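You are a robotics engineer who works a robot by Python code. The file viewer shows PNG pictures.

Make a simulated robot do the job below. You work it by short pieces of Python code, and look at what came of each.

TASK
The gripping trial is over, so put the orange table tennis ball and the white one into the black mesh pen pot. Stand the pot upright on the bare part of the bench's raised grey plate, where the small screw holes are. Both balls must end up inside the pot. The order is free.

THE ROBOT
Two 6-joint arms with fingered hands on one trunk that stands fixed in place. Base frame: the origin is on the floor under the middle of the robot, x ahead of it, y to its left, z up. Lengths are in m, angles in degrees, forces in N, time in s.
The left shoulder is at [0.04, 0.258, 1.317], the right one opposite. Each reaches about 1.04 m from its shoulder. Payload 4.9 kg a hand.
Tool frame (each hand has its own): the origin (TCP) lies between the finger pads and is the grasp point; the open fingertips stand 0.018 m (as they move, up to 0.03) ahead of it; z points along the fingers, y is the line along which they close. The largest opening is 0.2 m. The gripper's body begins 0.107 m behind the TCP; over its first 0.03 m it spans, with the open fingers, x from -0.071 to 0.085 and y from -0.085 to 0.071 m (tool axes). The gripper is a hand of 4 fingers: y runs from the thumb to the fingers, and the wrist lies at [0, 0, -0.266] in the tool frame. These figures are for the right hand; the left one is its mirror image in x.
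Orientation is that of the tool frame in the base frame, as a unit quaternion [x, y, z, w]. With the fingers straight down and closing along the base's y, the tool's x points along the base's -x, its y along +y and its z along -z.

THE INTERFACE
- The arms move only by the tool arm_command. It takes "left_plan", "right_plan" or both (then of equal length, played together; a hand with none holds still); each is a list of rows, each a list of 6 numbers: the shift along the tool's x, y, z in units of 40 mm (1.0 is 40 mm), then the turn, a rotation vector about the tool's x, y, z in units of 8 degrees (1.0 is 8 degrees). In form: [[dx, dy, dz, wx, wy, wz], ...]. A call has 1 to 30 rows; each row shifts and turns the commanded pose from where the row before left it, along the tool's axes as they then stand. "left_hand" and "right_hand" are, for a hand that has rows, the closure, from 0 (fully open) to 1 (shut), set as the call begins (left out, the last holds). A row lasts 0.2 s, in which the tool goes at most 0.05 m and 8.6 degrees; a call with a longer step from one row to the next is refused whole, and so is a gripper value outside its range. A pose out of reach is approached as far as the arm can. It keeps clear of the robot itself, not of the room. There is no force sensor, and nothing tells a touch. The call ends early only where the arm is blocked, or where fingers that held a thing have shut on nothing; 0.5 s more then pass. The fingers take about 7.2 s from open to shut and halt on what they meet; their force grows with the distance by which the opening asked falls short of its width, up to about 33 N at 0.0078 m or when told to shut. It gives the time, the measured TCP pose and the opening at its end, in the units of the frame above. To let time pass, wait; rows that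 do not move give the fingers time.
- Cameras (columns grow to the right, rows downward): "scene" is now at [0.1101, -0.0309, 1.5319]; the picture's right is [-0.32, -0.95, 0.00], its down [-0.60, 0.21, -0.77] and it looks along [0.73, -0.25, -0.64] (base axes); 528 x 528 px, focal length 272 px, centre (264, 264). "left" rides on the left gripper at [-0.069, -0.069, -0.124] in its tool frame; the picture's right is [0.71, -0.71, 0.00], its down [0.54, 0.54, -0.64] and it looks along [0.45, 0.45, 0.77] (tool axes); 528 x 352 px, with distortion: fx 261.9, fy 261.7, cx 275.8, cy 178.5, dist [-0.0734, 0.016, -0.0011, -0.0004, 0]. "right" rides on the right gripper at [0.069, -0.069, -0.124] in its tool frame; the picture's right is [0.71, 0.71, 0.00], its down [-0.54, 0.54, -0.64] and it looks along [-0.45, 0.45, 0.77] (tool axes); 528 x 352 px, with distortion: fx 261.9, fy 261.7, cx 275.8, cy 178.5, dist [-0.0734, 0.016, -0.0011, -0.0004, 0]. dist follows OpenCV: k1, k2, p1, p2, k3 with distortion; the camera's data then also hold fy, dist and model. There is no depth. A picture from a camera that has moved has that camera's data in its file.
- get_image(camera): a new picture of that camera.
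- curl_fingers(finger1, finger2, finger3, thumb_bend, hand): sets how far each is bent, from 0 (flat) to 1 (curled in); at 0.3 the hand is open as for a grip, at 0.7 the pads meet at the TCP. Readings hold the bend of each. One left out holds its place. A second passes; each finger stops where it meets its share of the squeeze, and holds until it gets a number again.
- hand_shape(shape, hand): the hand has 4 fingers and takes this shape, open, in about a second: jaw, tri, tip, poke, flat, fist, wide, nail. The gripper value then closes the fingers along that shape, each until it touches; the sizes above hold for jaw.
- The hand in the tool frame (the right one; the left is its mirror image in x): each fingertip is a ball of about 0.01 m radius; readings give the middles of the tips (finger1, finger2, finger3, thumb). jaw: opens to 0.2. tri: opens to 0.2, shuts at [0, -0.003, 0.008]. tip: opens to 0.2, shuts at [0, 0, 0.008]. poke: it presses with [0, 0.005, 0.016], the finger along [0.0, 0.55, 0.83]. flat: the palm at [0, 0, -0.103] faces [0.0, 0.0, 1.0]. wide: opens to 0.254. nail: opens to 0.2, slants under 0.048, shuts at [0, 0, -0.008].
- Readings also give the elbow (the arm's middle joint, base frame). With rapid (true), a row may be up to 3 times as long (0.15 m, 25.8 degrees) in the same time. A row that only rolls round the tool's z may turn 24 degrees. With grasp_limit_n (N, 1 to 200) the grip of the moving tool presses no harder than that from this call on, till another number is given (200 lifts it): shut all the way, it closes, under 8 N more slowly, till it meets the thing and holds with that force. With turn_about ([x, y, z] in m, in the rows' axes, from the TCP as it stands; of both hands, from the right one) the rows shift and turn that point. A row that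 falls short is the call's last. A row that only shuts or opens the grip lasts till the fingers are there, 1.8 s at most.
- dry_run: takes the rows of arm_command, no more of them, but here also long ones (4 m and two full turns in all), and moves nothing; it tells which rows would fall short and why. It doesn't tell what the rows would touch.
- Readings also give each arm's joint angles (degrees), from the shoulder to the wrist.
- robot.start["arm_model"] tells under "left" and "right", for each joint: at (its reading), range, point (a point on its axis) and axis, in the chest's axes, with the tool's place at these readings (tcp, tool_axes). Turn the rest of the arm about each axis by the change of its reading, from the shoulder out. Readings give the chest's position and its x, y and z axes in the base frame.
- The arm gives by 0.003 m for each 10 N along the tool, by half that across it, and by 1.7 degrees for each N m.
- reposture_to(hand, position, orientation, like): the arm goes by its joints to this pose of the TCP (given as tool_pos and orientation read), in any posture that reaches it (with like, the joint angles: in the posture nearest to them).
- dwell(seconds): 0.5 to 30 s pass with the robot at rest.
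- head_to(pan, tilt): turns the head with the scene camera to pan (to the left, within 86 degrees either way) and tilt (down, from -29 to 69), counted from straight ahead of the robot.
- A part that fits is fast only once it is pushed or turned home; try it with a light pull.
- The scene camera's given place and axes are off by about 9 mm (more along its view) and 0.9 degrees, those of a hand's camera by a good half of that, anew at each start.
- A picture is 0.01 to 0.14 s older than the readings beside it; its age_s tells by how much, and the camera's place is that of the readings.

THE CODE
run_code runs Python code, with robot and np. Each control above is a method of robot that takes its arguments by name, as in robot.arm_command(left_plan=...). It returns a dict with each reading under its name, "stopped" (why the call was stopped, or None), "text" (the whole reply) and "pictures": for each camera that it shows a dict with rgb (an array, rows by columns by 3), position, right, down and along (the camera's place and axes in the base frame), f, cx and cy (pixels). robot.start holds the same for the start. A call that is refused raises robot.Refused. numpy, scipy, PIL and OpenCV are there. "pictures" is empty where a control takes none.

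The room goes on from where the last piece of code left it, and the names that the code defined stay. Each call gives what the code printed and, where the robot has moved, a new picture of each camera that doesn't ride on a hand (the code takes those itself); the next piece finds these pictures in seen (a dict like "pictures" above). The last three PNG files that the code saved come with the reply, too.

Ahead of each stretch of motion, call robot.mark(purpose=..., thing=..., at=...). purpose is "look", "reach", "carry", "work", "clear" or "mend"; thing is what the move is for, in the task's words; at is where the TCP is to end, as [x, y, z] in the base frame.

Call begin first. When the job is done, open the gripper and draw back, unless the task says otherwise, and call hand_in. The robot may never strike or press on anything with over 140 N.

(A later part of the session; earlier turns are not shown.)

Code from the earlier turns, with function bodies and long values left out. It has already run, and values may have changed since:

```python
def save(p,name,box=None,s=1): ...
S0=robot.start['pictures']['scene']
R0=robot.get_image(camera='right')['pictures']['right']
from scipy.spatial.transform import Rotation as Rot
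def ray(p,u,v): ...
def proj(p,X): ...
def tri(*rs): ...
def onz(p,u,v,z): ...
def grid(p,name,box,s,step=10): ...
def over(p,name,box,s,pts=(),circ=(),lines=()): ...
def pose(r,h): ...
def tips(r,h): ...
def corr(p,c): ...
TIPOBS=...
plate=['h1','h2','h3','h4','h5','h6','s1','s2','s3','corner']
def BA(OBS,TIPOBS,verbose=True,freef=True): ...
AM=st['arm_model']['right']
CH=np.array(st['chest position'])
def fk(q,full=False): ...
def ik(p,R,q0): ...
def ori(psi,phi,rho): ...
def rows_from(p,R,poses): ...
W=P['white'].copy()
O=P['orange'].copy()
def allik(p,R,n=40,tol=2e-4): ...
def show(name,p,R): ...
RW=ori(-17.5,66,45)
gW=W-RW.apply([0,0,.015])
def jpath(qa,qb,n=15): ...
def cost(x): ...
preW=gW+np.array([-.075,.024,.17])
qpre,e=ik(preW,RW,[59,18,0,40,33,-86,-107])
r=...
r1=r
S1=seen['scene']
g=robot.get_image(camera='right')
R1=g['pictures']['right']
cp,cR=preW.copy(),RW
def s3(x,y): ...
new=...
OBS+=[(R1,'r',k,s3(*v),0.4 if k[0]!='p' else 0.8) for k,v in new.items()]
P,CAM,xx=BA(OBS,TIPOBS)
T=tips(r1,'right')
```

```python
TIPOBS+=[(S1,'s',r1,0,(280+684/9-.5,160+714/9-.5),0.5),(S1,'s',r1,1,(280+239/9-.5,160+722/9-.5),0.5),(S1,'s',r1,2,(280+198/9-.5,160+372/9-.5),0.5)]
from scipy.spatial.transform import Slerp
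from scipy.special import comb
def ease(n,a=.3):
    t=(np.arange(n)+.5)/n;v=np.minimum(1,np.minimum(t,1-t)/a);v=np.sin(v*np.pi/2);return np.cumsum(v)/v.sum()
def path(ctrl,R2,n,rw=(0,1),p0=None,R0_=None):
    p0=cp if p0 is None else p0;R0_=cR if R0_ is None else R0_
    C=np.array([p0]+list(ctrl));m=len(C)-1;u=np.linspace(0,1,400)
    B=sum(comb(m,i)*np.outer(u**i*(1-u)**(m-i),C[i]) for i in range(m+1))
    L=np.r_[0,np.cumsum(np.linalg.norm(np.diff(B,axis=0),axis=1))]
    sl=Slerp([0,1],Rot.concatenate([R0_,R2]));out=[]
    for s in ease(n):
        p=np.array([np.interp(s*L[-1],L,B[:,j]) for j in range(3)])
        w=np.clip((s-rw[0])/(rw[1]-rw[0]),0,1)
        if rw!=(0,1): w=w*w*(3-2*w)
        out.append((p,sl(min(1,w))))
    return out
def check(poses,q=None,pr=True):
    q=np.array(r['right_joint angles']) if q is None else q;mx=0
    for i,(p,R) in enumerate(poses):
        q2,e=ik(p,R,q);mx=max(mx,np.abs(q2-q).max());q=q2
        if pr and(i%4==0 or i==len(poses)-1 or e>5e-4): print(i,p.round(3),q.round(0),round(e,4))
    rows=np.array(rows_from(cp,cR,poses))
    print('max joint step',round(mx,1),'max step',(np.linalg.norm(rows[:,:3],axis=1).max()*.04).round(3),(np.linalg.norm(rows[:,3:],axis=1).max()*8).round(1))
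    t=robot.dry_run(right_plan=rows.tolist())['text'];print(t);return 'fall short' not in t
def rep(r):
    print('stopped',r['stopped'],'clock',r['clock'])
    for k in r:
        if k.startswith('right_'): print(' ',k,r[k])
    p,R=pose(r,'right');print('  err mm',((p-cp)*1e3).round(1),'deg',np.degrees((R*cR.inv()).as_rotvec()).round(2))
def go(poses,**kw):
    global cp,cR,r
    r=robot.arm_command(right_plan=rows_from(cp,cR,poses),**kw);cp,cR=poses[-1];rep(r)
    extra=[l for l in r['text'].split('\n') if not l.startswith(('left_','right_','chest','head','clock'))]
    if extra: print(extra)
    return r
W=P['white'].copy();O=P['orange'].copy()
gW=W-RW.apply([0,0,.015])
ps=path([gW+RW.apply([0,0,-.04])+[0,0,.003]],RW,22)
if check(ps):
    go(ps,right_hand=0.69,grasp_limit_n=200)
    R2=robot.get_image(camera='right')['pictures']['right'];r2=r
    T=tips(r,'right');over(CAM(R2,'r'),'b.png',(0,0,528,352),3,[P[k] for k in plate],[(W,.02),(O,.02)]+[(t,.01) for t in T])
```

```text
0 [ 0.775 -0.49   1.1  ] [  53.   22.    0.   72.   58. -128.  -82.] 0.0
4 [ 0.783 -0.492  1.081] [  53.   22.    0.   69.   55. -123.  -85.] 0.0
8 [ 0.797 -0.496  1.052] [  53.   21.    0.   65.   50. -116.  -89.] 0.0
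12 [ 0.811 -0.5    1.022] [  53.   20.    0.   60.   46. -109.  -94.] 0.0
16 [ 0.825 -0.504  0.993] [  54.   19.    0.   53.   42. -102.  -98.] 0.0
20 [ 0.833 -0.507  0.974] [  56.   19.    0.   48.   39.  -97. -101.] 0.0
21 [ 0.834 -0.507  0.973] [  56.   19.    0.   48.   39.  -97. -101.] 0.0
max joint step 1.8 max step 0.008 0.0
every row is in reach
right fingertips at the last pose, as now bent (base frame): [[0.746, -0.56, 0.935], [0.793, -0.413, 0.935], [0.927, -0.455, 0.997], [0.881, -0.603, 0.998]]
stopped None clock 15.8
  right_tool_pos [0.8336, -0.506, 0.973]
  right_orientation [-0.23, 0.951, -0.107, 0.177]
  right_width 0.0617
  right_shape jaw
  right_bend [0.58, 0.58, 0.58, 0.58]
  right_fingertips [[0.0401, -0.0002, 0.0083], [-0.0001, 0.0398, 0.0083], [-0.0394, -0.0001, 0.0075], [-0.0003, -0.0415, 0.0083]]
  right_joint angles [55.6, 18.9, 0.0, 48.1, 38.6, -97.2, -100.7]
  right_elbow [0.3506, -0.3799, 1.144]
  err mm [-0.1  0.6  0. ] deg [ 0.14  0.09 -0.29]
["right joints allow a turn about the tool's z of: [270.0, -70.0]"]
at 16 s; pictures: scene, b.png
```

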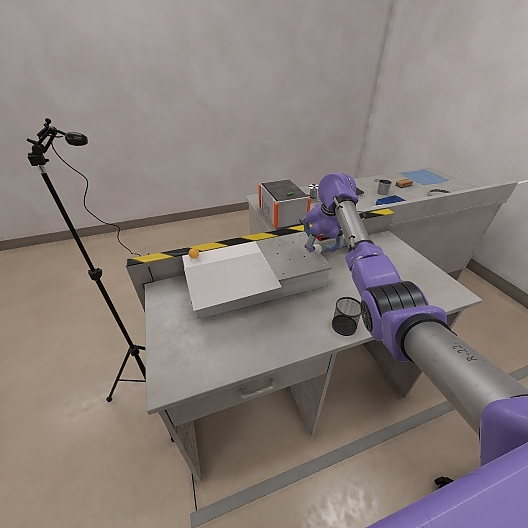

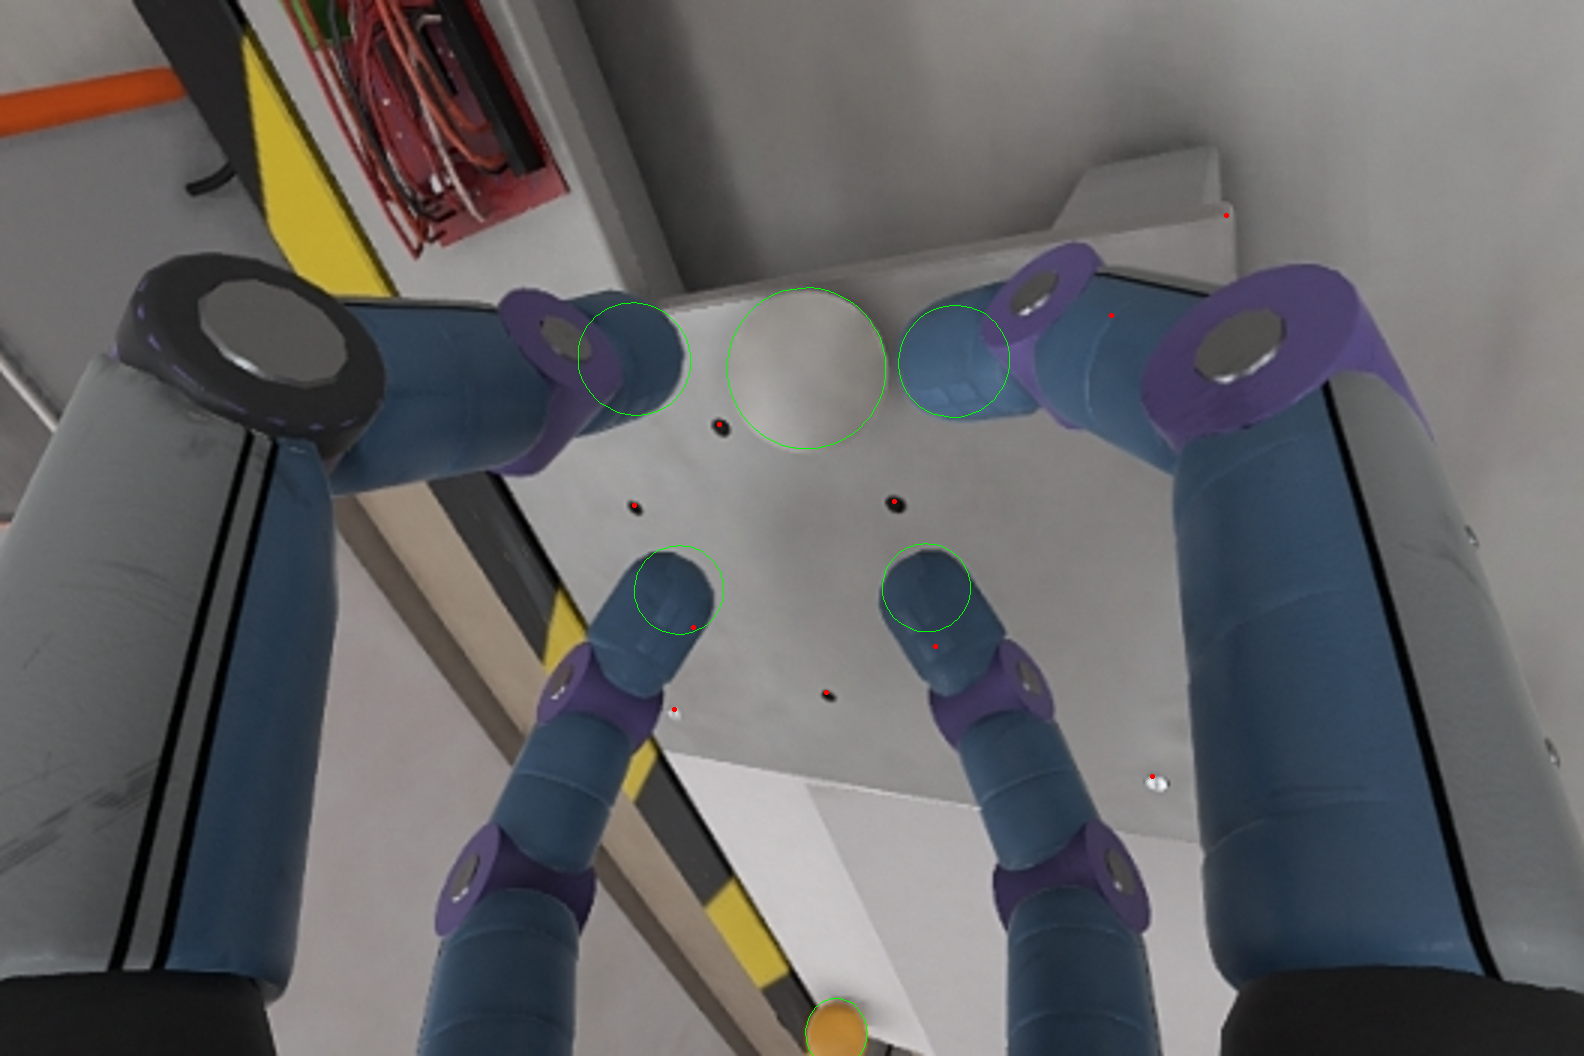

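```python
new={'h1':(895.5,504),'h3':(828.5,695.5),'h5':(635,507.5),'h6':(721,427),'s2':(1157,783),'s3':(675,713.5),'white':(807,370.5)}
OBS+=[(R2,'r',k,s3(*v),0.5) for k,v in new.items()]+[(R2,'r','orange',s3(837,1034),0.8)]
TIPOBS+=[(R2,'r',r2,0,s3(957,363),1.5),(R2,'r',r2,1,s3(925,594),1.2),(R2,'r',r2,2,s3(669,596),1.2),(R2,'r',r2,3,s3(626,358),1.5)]
P,CAM,xx=BA(OBS,TIPOBS)
W=P['white'].copy();O=P['orange'].copy();print(np.linalg.norm(O-CH-AM['point'][1]))
over(CAM(R2,'r'),'b.png',(200,80,340,220),7,[P[k] for k in plate],[(W,.02)])
p,R=fk(np.array(r['right_joint angles']));print(p-pose(r,'right')[0])
```

```text
cost 19.70819013596527 110
scene [ 9.5 -0.2 -3.7] [ 1.   -0.06  0.56] hand [ 3.4 -0.4  4.6] [0.01 0.54 0.31] [ 9.0130e-01  9.0000e-04 -1.2000e-03 -2.0000e-04 -1.3462e+00 -5.4000e-01
 -4.0000e-04 -6.5370e-01 -1.0890e-01]
bot [ 0.5694 -0.4804  0.8055] [2.2 1.2 4.4]
cab [ 4.419e-01  1.592e-01 -4.000e-04] [3.1 3.5 4.7]
corner [ 0.7584 -0.5287  0.9013] [0.9 0.7 1.7]
disc [ 1.4711 -0.8273  0.8876] [20.9  8.1  8.9]
h1 [ 0.8504 -0.4595  0.9013] [0.9 0.7 1.7]
h2 [ 0.8505 -0.3996  0.9013] [1.  0.7 1.7]
h3 [ 0.9022 -0.3691  0.9013] [1.  0.8 1.7]
h4 [ 0.9547 -0.3992  0.9013] [1.3 0.8 1.7]
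h5 [ 0.9541 -0.459   0.9013] [1.2 0.7 1.7]
h6 [ 0.9024 -0.4892  0.9014] [1.1 0.7 1.7]
leg [ 5.361e-01 -4.365e-01  3.000e-04] [3.2 3.1 4.8]
orange [ 0.9848 -0.0587  0.9219] [1.4 1.6 1.8]
paperb [ 1.0042 -0.3132  0.9068] [6.9 1.9 4.8]
paperc [ 0.7225 -0.3146  0.8988] [1.2 1.3 2.4]
paperl [ 0.7151 -0.0172  0.899 ] [1.5 2.  2.3]
rim [ 0.5694 -0.4805  0.8947] [2.2 1.2 3.8]
s1 [ 0.7831 -0.5099  0.9012] [0.9 0.6 1.7]
s2 [ 0.7822 -0.3447  0.9016] [0.8 0.8 1.7]
s3 [ 0.9921 -0.3432  0.9012] [1.3 0.9 1.7]
s5 [ 0.9434 -0.7647  0.9012] [6.8 3.8 5.1]
strip [0.4402 0.1862 0.0019] [2.6 3.1 4.4]
white [ 0.8541 -0.5128  0.9203] [1.2 0.7 2.1]
[('r', 2, [np.float64(-1.1), np.float64(-0.3)]), ('r', 1, [np.float64(-0.2), np.float64(1.0)]), ('r', 3, [np.float64(-3.1), np.float64(0.3)]), ('r', 0, [np.float64(-2.5), np.float64(0.7)]), ('r', 0, [np.float64(-0.5), np.float64(-1.0)]), ('r', 2, [np.float64(1.3), np.float64(-0.0)])]
1.043713962020496
[ 1.96882237e-04 -9.05245512e-06 -3.77756510e-04]
at 16 s; pictures: b.png
```

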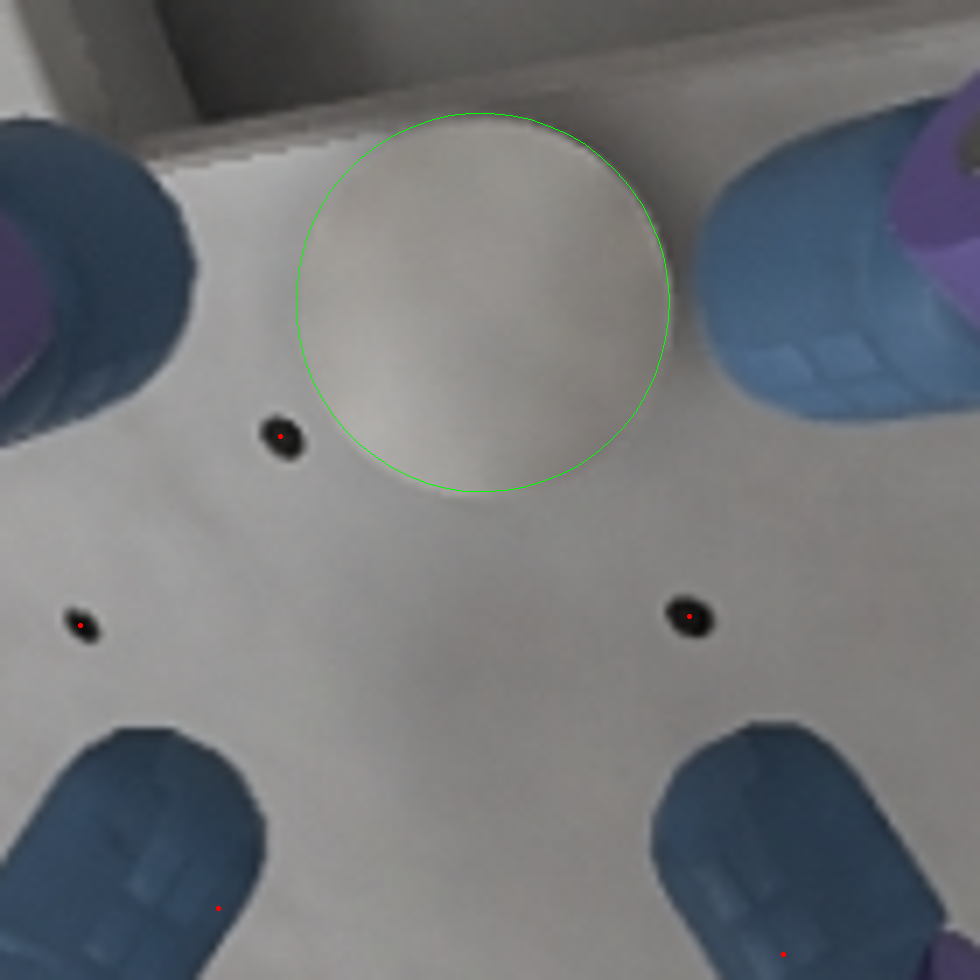

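```python
W=np.array([0.8541,-0.5127,0.9206])
RW2=ori(-17.5,68.5,45)
gW=W-RW2.apply([0,-.0003,.0095])
ps=path([gW+RW2.apply([0,0,-.02]),gW],RW2,7)
print((gW+RW2.apply([[.036,0,.008],[0,.036,.008]])).round(4))
if check(ps):
    robot.mark(purpose='reach',thing='white table tennis ball',at=[float(v) for v in gW])
    go(ps,right_hand=0.74)
    R3=robot.get_image(camera='right')['pictures']['right'];r3=r
    T=tips(r,'right');over(CAM(R3,'r'),'a.png',(130,70,410,280),4,[P[k] for k in plate],[(W,.02)]+[(t,.01) for t in T])
    if r['stopped'] is None and np.linalg.norm(pose(r,'right')[0]-gW)<.003:
        go([(cp,cR)]*3,right_hand=1.0,grasp_limit_n=6)
        R4=robot.get_image(camera='right')['pictures']['right'];r4=r
        T=tips(r,'right');over(CAM(R4,'r'),'b.png',(130,70,410,280),4,[P[k] for k in plate],[(W,.02)]+[(t,.01) for t in T])
```

```text
[[ 0.8232 -0.5294  0.9126]
 [ 0.8385 -0.4809  0.9126]]
0 [ 0.835 -0.507  0.97 ] [  56.   19.    0.   47.   38.  -97. -101.] 0.0
4 [ 0.847 -0.51   0.939] [  61.   18.    0.   34.   33.  -88. -106.] 0.0
6 [ 0.851 -0.511  0.929] [  64.   18.    0.   27.   31.  -84. -109.] 0.0
max joint step 4.4 max step 0.008 0.5
every row is in reach
right fingertips at the last pose, as now bent (base frame): [[0.82, -0.531, 0.912], [0.837, -0.477, 0.912], [0.887, -0.493, 0.932], [0.87, -0.548, 0.933]]
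stopped None clock 17.6
  right_tool_pos [0.8506, -0.5104, 0.9306]
  right_orientation [-0.235, 0.954, -0.097, 0.159]
  right_width 0.0521
  right_shape jaw
  right_bend [0.6, 0.6, 0.6, 0.6]
  right_fingertips [[0.0351, 0.0004, 0.0083], [-0.0009, 0.036, 0.0079], [-0.0348, 0.0004, 0.0079], [0.0001, -0.0359, 0.0076]]
  right_joint angles [64.6, 17.5, 0.0, 26.7, 30.8, -84.2, -108.9]
  right_elbow [0.3749, -0.3706, 1.196]
  err mm [-0.1  1.   1.2] deg [-0.07  0.06  0.16]
["right joints allow a turn about the tool's z of: [280.0, -60.0]"]
stopped None clock 19.1
  right_tool_pos [0.8505, -0.5106, 0.9304]
  right_orientation [-0.235, 0.954, -0.097, 0.159]
  right_width 0.0368
  right_shape jaw
  right_bend [0.63, 0.63, 0.63, 0.63]
  right_fingertips [[0.0267, 0.0004, 0.0087], [-0.0003, 0.0271, 0.0084], [-0.0275, -0.0004, 0.0076], [0.0001, -0.0277, 0.0078]]
  right_joint angles [64.5, 17.5, 0.0, 26.8, 30.8, -84.2, -108.8]
  right_elbow [0.3756, -0.3682, 1.1927]
  err mm [-0.2  0.8  1. ] deg [-0.07  0.06  0.16]
["right joints allow a turn about the tool's z of: [280.0, -60.0]"]
at 19 s; pictures: scene, a.png, b.png
```

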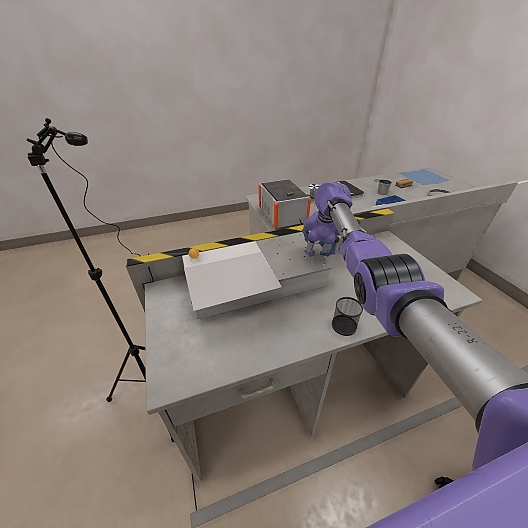

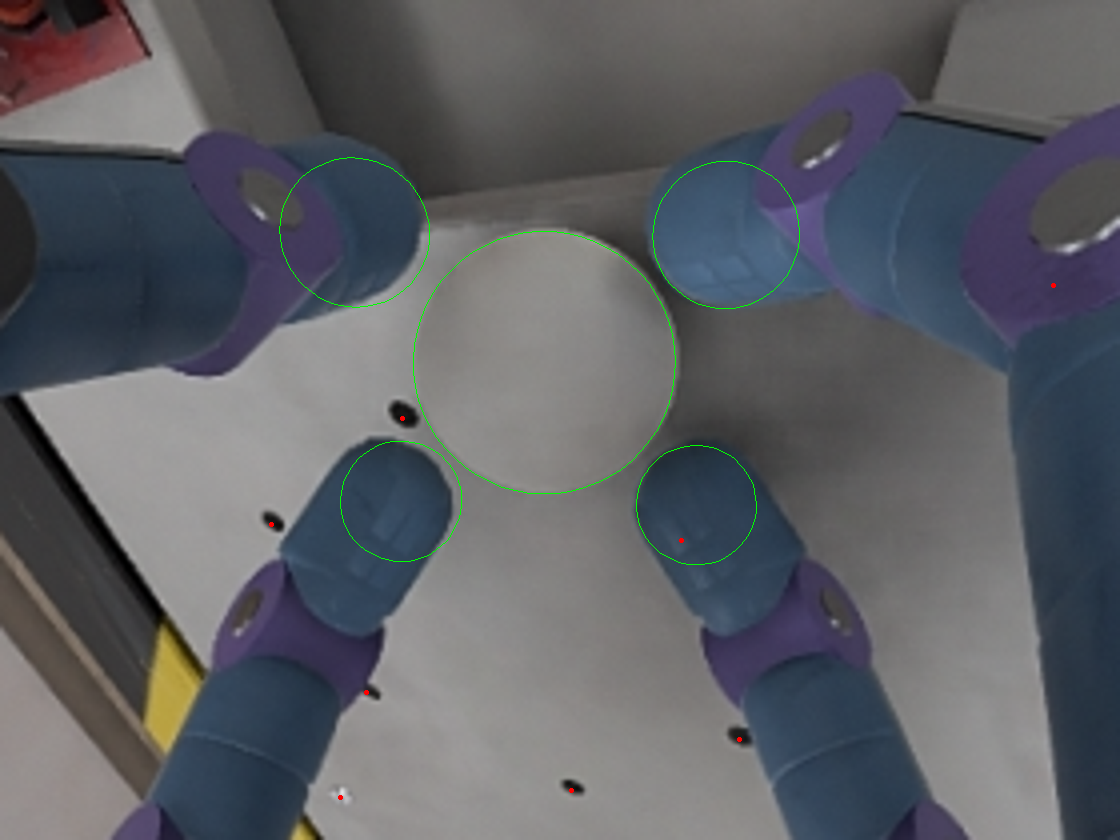

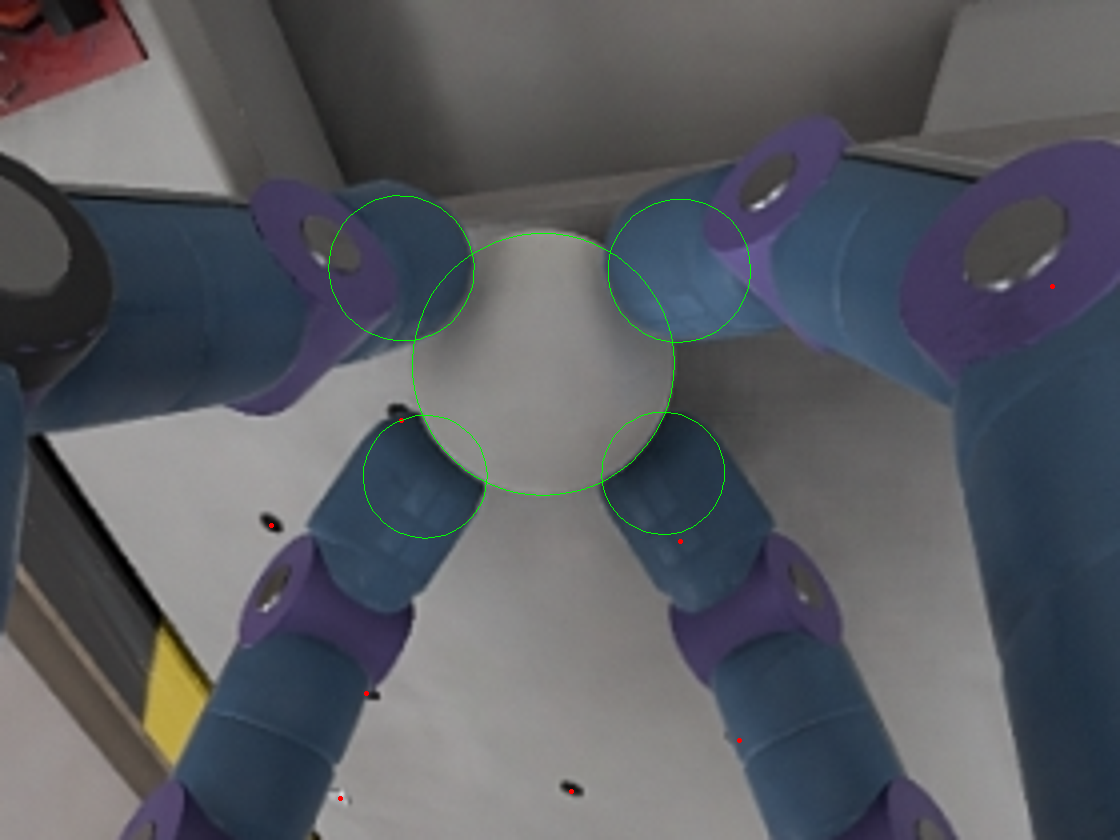

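```python
def circle(c,rad,n=80):
    t=np.linspace(0,2*np.pi,n);return np.array(c)+rad*np.c_[np.cos(t),np.sin(t),0*t]
Sc=CAM(S0,'s');Rc=CAM(R0,'r')
for z in (.895,.9):
    a=onz(Rc,210.6,127,z);b=onz(Rc,254.6,131,z);print(z,np.linalg.norm(a-b),(a+b)/2, onz(Rc,231,109.8,z),onz(Rc,234,148.3,z))
a=onz(Rc,218.4,107,.803);b=onz(Rc,256.4,109.5,.803);print(np.linalg.norm(a-b),(a+b)/2)
POT=np.array([.5705,-.4807,.897])
ln=[circle(POT,.0455),circle([POT[0],POT[1],.801],.043)]
over(Sc,'a.png',(320,285,375,345),14,lines=ln);over(Rc,'b.png',(200,80,270,160),11,lines=ln)
RD=ori(-17.5,78,45)
gD=POT+[0,0,.014]-RD.apply([0,0,.010])
ps=path([gW+[-.02,0,.09],gD+[0.03,0,.12],gD],RD,18);check(ps)
```

```text
0.895 0.08228622804962267 [ 0.56887541 -0.48042994  0.895     ] [ 0.53165078 -0.49162602  0.895     ] [ 0.61062895 -0.46872238  0.895     ]
0.9 0.08133765209248522 [ 0.56592729 -0.48049703  0.9       ] [ 0.52913178 -0.49156403  0.9       ] [ 0.6071995  -0.46892443  0.9       ]
0.08160850368924952 [ 0.57027375 -0.48029717  0.803     ]
0 [ 0.85  -0.511  0.933] [  64.   18.    0.   28.   32.  -85. -108.] 0.0
4 [ 0.802 -0.506  0.983] [  54.   20.    0.   54.   46. -109.  -95.] 0.0
8 [ 0.706 -0.495  1.004] [  40.   27.    0.   80.   68. -131.  -76.] 0.0
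12 [ 0.612 -0.484  0.98 ] [  25.   36.    0.   98.   85. -138.  -62.] 0.0
16 [ 0.569 -0.48   0.924] [  14.   40.    0.  102.   83. -129.  -64.] 0.0
17 [ 0.569 -0.48   0.921] [  14.   40.    0.  102.   83. -128.  -65.] 0.0
max joint step 8.1 max step 0.025 0.7
every row is in reach
right fingertips at the last pose, as now bent (base frame): [[0.547, -0.493, 0.909], [0.558, -0.456, 0.909], [0.594, -0.468, 0.917], [0.582, -0.504, 0.917]]
at 19 s; pictures: scene, a.png, b.png
```

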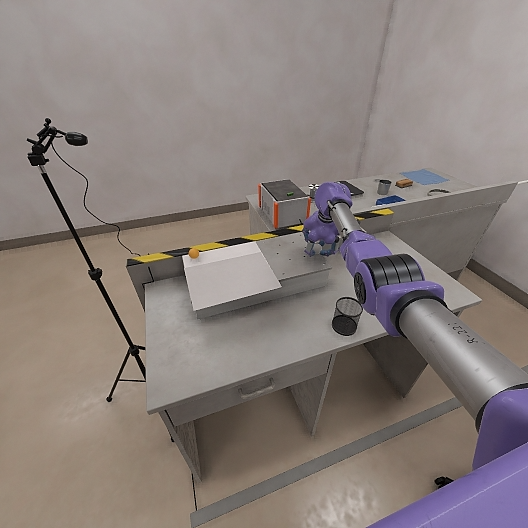

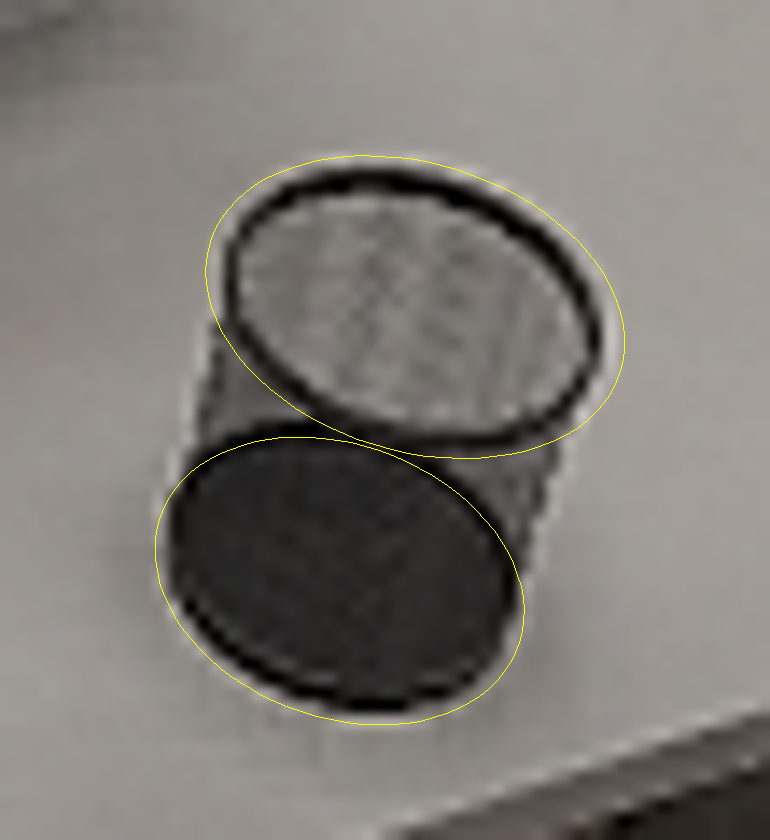

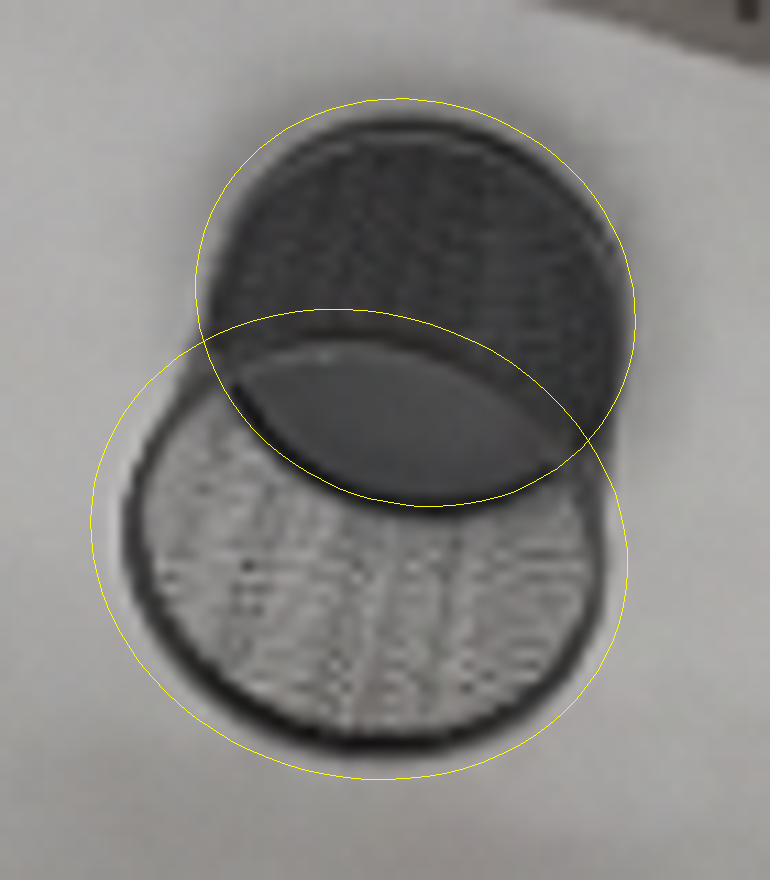

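```python
POT=np.array([.5697,-.4805,.897])
gD=POT+[0,0,.017]-RD.apply([0,0,.010])
ps=path([gW+[-.02,0,.09],gD+[0.03,0,.11],gD],RD,18)
robot.mark(purpose='carry',thing='white table tennis ball',at=[float(v) for v in gD])
go(ps)
R5=robot.get_image(camera='right')['pictures']['right'];r5=r
ln=[circle(POT,.0405),circle([POT[0],POT[1],.801],.0405)]
over(CAM(R5,'r'),'a.png',(0,0,528,352),3,lines=ln)
over(CAM(seen['scene'],'s'),'b.png',(290,230,410,350),8,lines=ln)
```

```text
stopped None clock 23.1
  right_tool_pos [0.5668, -0.4798, 0.9241]
  right_orientation [-0.235, 0.966, -0.053, 0.089]
  right_width 0.0367
  right_shape jaw
  right_bend [0.63, 0.63, 0.63, 0.63]
  right_fingertips [[0.0267, 0.0004, 0.0087], [-0.0003, 0.0271, 0.0084], [-0.0275, -0.0004, 0.0076], [0.0001, -0.0277, 0.0078]]
  right_joint angles [14.3, 39.9, 0.0, 102.4, 83.9, -129.1, -63.9]
  right_elbow [0.1407, -0.4971, 1.0487]
  err mm [-0.9  0.1  0.3] deg [ 0.14  0.06 -0.14]
["right joints allow a turn about the tool's z of: [230.0, -100.0]"]
at 23 s; pictures: scene, a.png, b.png
```

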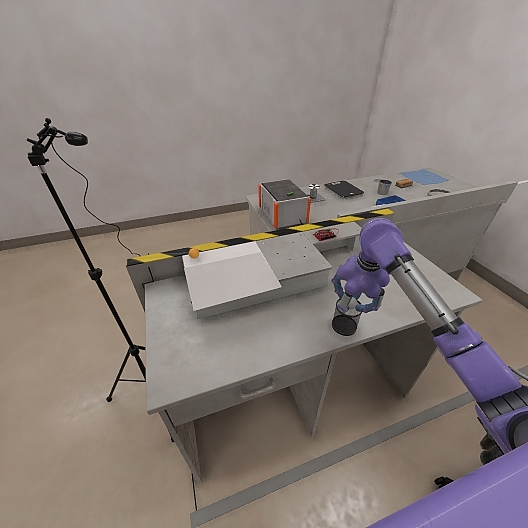

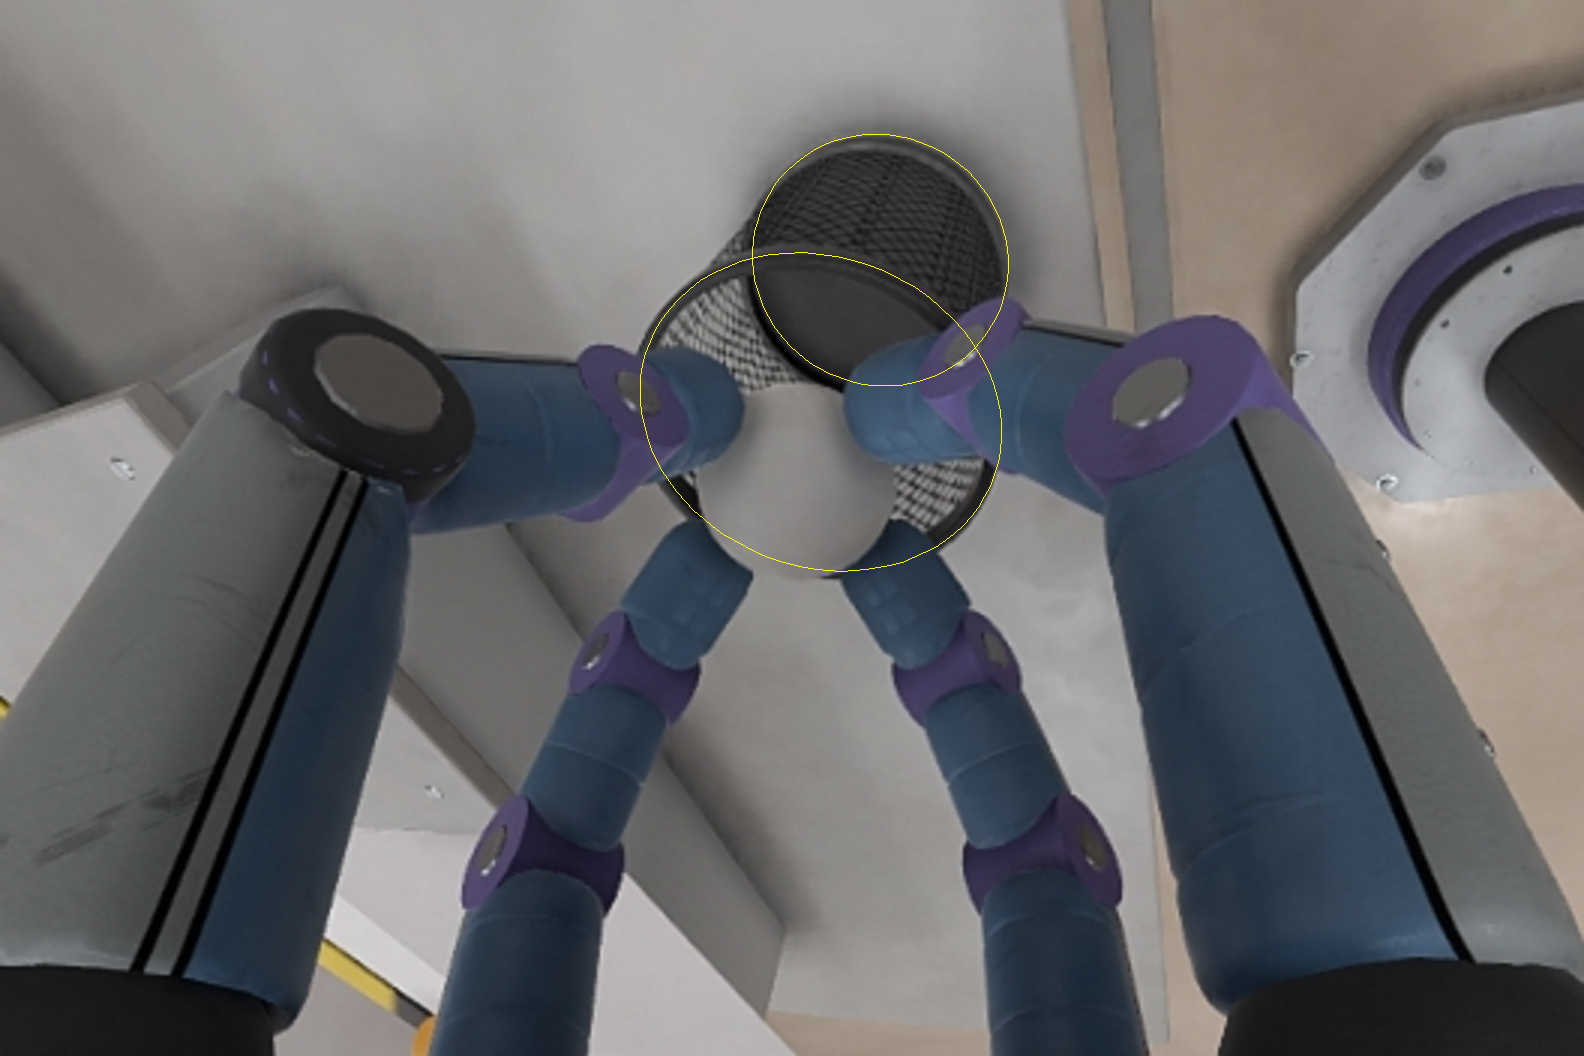

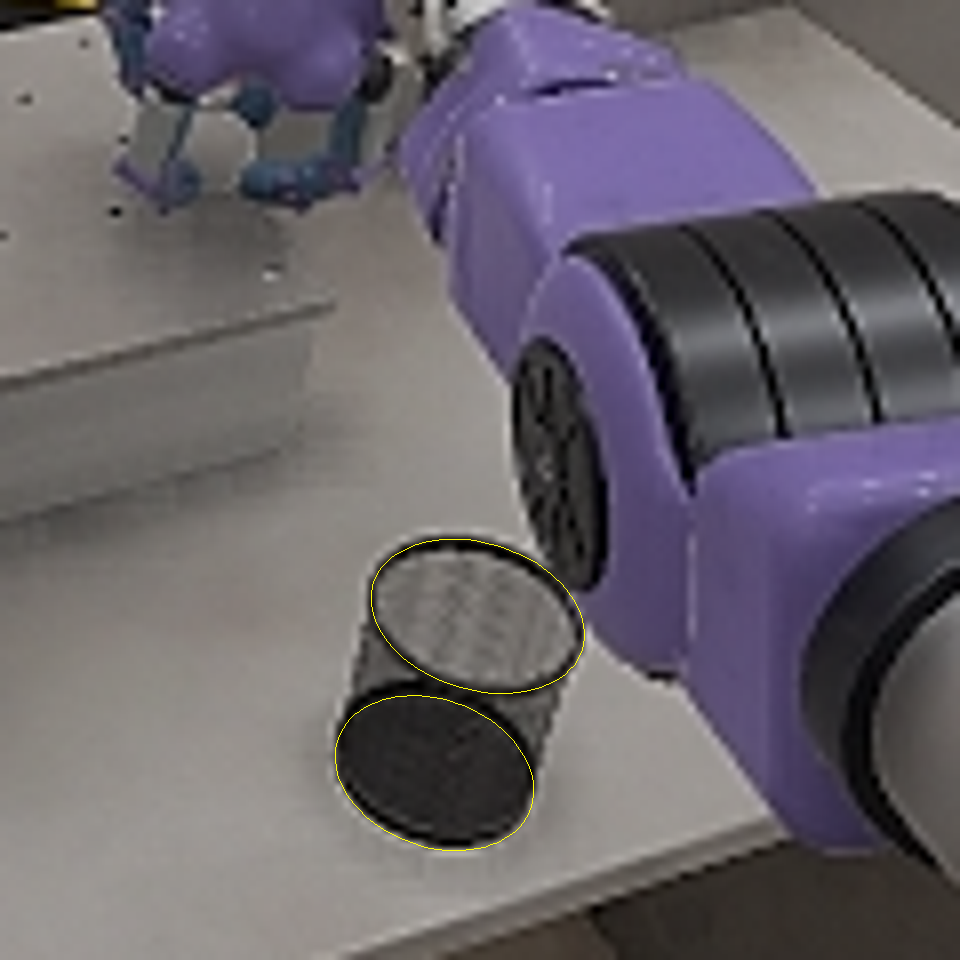

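```python
robot.mark(purpose='clear',thing='white table tennis ball',at=[float(v) for v in gD])
go([(cp,cR)]*4,right_hand=0.72)
R6=robot.get_image(camera='right')['pictures']['right'];r6=r
S6=robot.get_image(camera='scene')['pictures']['scene']
over(CAM(R6,'r'),'a.png',(0,0,528,352),3,lines=ln)
over(CAM(S6,'s'),'b.png',(290,230,410,350),8,lines=ln)
```

```text
stopped None clock 24.7
  right_tool_pos [0.5668, -0.4797, 0.9241]
  right_orientation [-0.235, 0.967, -0.052, 0.089]
  right_width 0.0562
  right_shape jaw
  right_bend [0.59, 0.59, 0.59, 0.59]
  right_fingertips [[0.0375, -0.0007, 0.0082], [-0.0014, 0.0379, 0.0077], [-0.0365, 0.0001, 0.009], [0.0002, -0.0367, 0.0081]]
  right_joint angles [14.3, 39.8, 0.0, 102.4, 83.9, -129.2, -63.9]
  right_elbow [0.1407, -0.4971, 1.0487]
  err mm [-0.9  0.2  0.3] deg [ 0.26  0.1  -0.16]
["right joints allow a turn about the tool's z of: [230.0, -100.0]"]
at 25 s; pictures: scene, a.png, b.png
```

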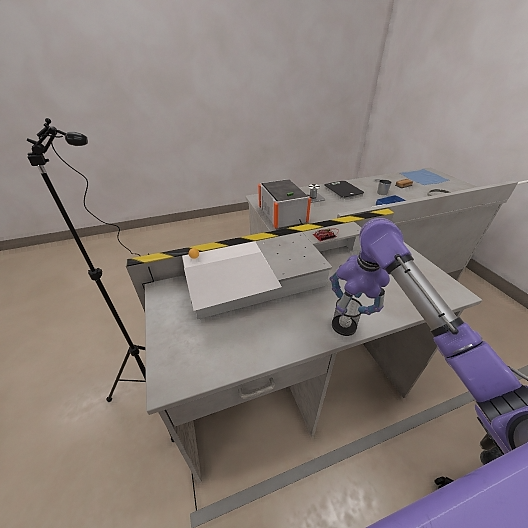

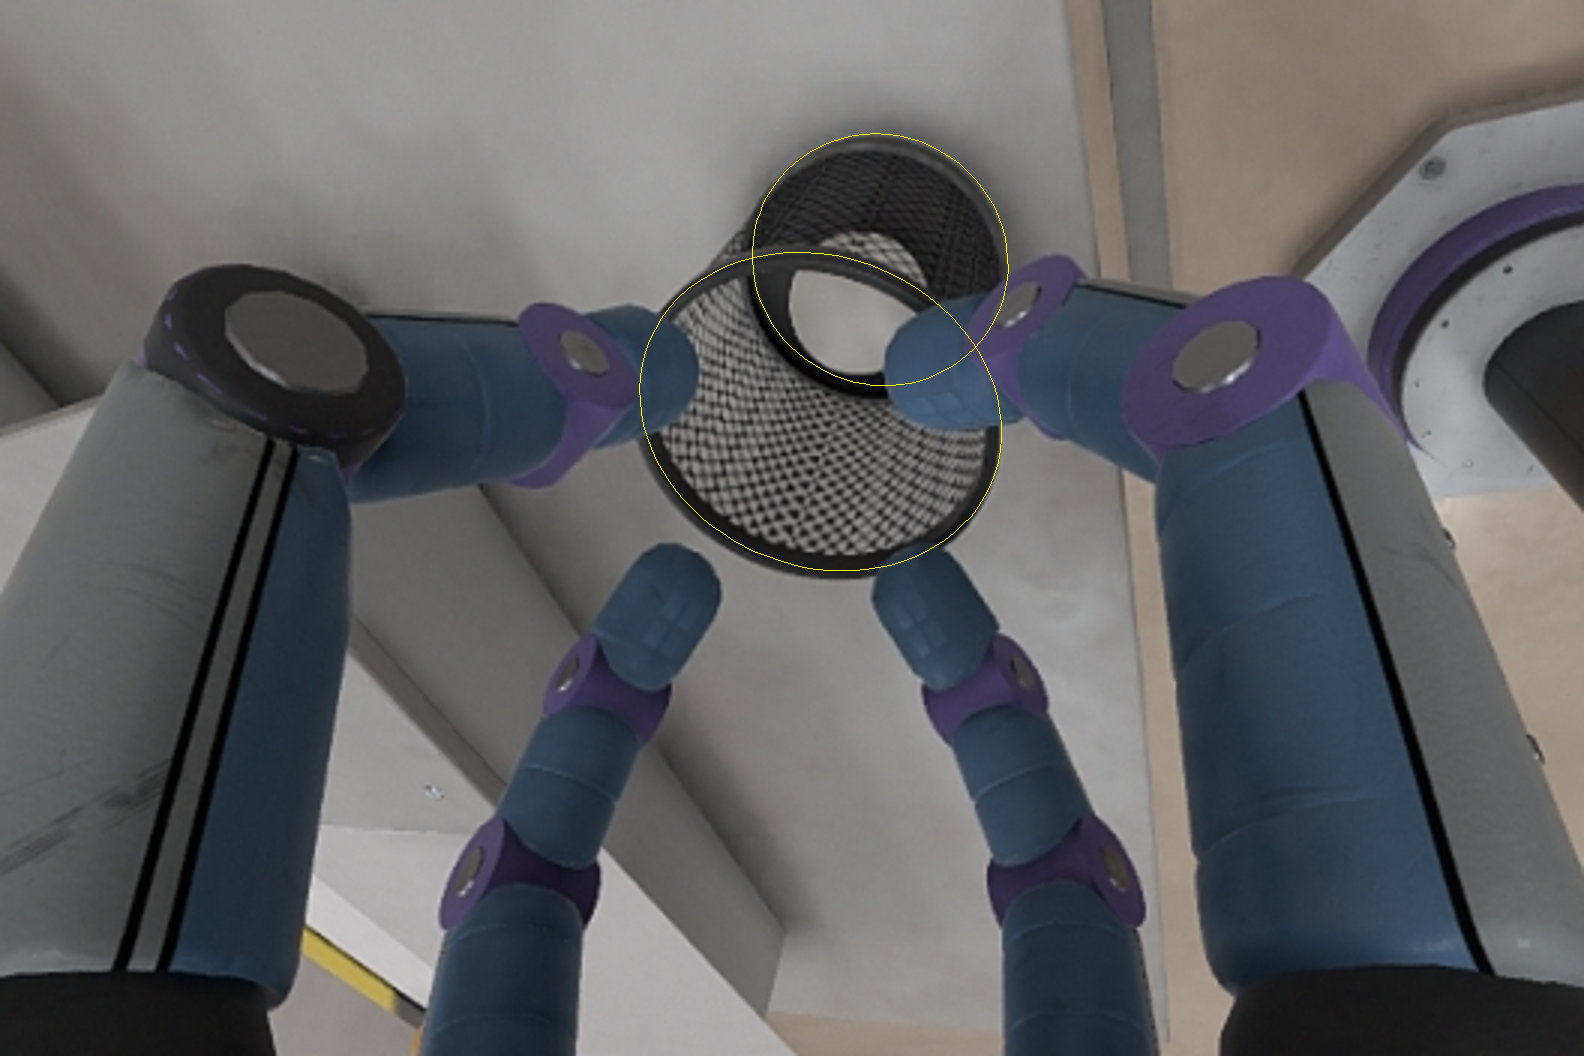

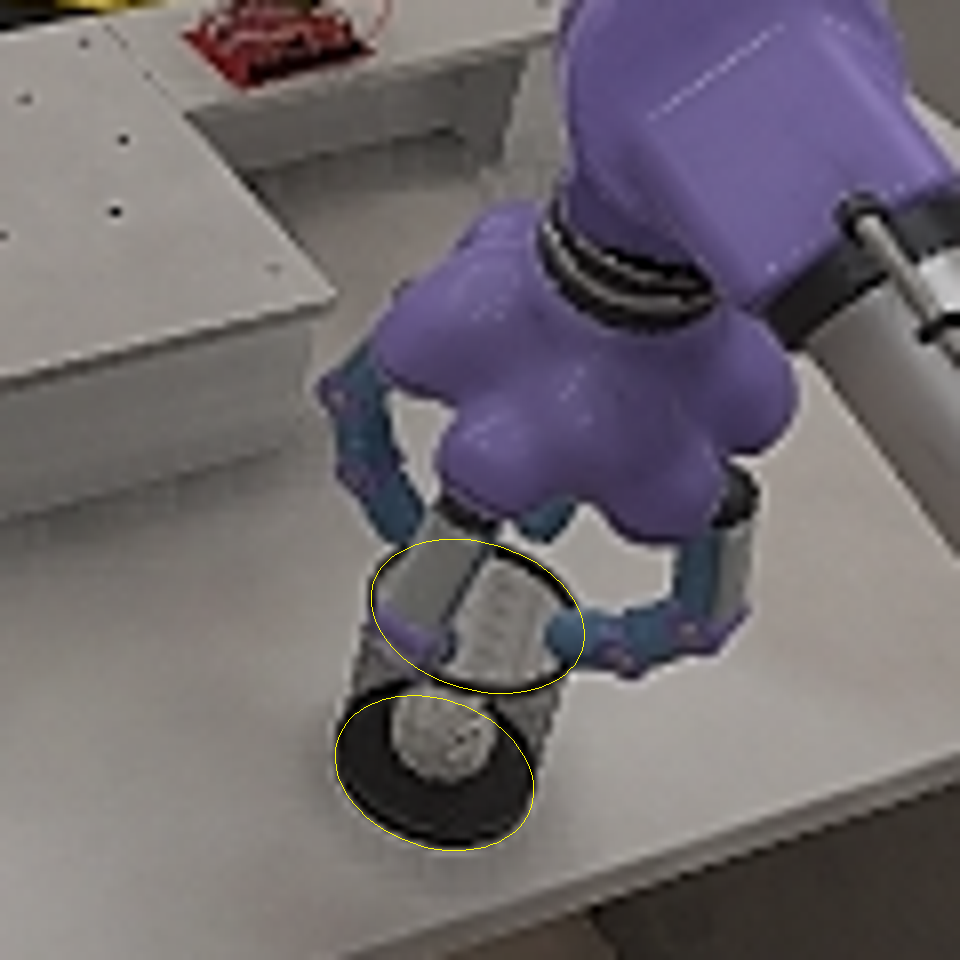

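```python
def toolray(pic,rd,uv):
    o,d=ray(CAM(pic,'r'),*uv);p,R=pose(rd,'right');return R.inv().apply(o-p),R.inv().apply(d)
Q=np.array([[0,1,0],[-1,0,0],[0,0,1.]])
def joint(pic,rd,a,b):
    o,d=toolray(pic,rd,s3(*b));return tri(toolray(pic,rd,s3(*a)),(Q@o,Q@d))
for nm,pic,rd,m1,m2,d1,d2 in [('open',R1,r1,(1485,255),(1181,950),(1377,55),(1148,790)),('.062',R2,r2,(1241,345),(1122,870),(1034,291),(1030,680)),('.056',R6,r6,(1216,357),(1107,869),(1012,304),(1020,672)),('.037',R5,r5,(1152,391),(1092,850),(965,343),(992,650))]:
    print(nm,joint(pic,rd,m1,m2),joint(pic,rd,d1,d2),rd['right_fingertips'][0])
save(S6,'a.png',(310,200,450,345),7)
save(S0,'b.png',(340,40,528,320),4)
```

```text
open (array([ 0.09329045, -0.01030038, -0.05908298]), [0.0010326112912023722, 0.0010326112912023649]) (array([ 0.10702006, -0.00935407, -0.01818707]), [0.0005561575650738571, 0.0005561575650738559]) [0.1092, -0.0003, 0.0079]
.062 (array([ 0.07526115, -0.01068148, -0.05053965]), [0.00011010216343863956, 0.0001101021634386316]) (array([ 0.06029111, -0.00987781, -0.01216849]), [0.0006001876735166105, 0.0006001876735166122]) [0.0401, -0.0002, 0.0083]
.056 (array([ 0.07172951, -0.00951797, -0.05059705]), [0.0013631570821447112, 0.0013631570821446967]) (array([ 0.05573371, -0.01005125, -0.01284318]), [0.0013041461849440574, 0.0013041461849440663]) [0.0375, -0.0007, 0.0082]
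.037 (array([ 0.06497438, -0.01047023, -0.0498336 ]), [0.0011729272568781369, 0.0011729272568781269]) (array([ 0.04678153, -0.00956468, -0.01194556]), [0.0013504936331706634, 0.0013504936331706582]) [0.0267, 0.0004, 0.0087]
at 25 s; pictures: a.png, b.png
```

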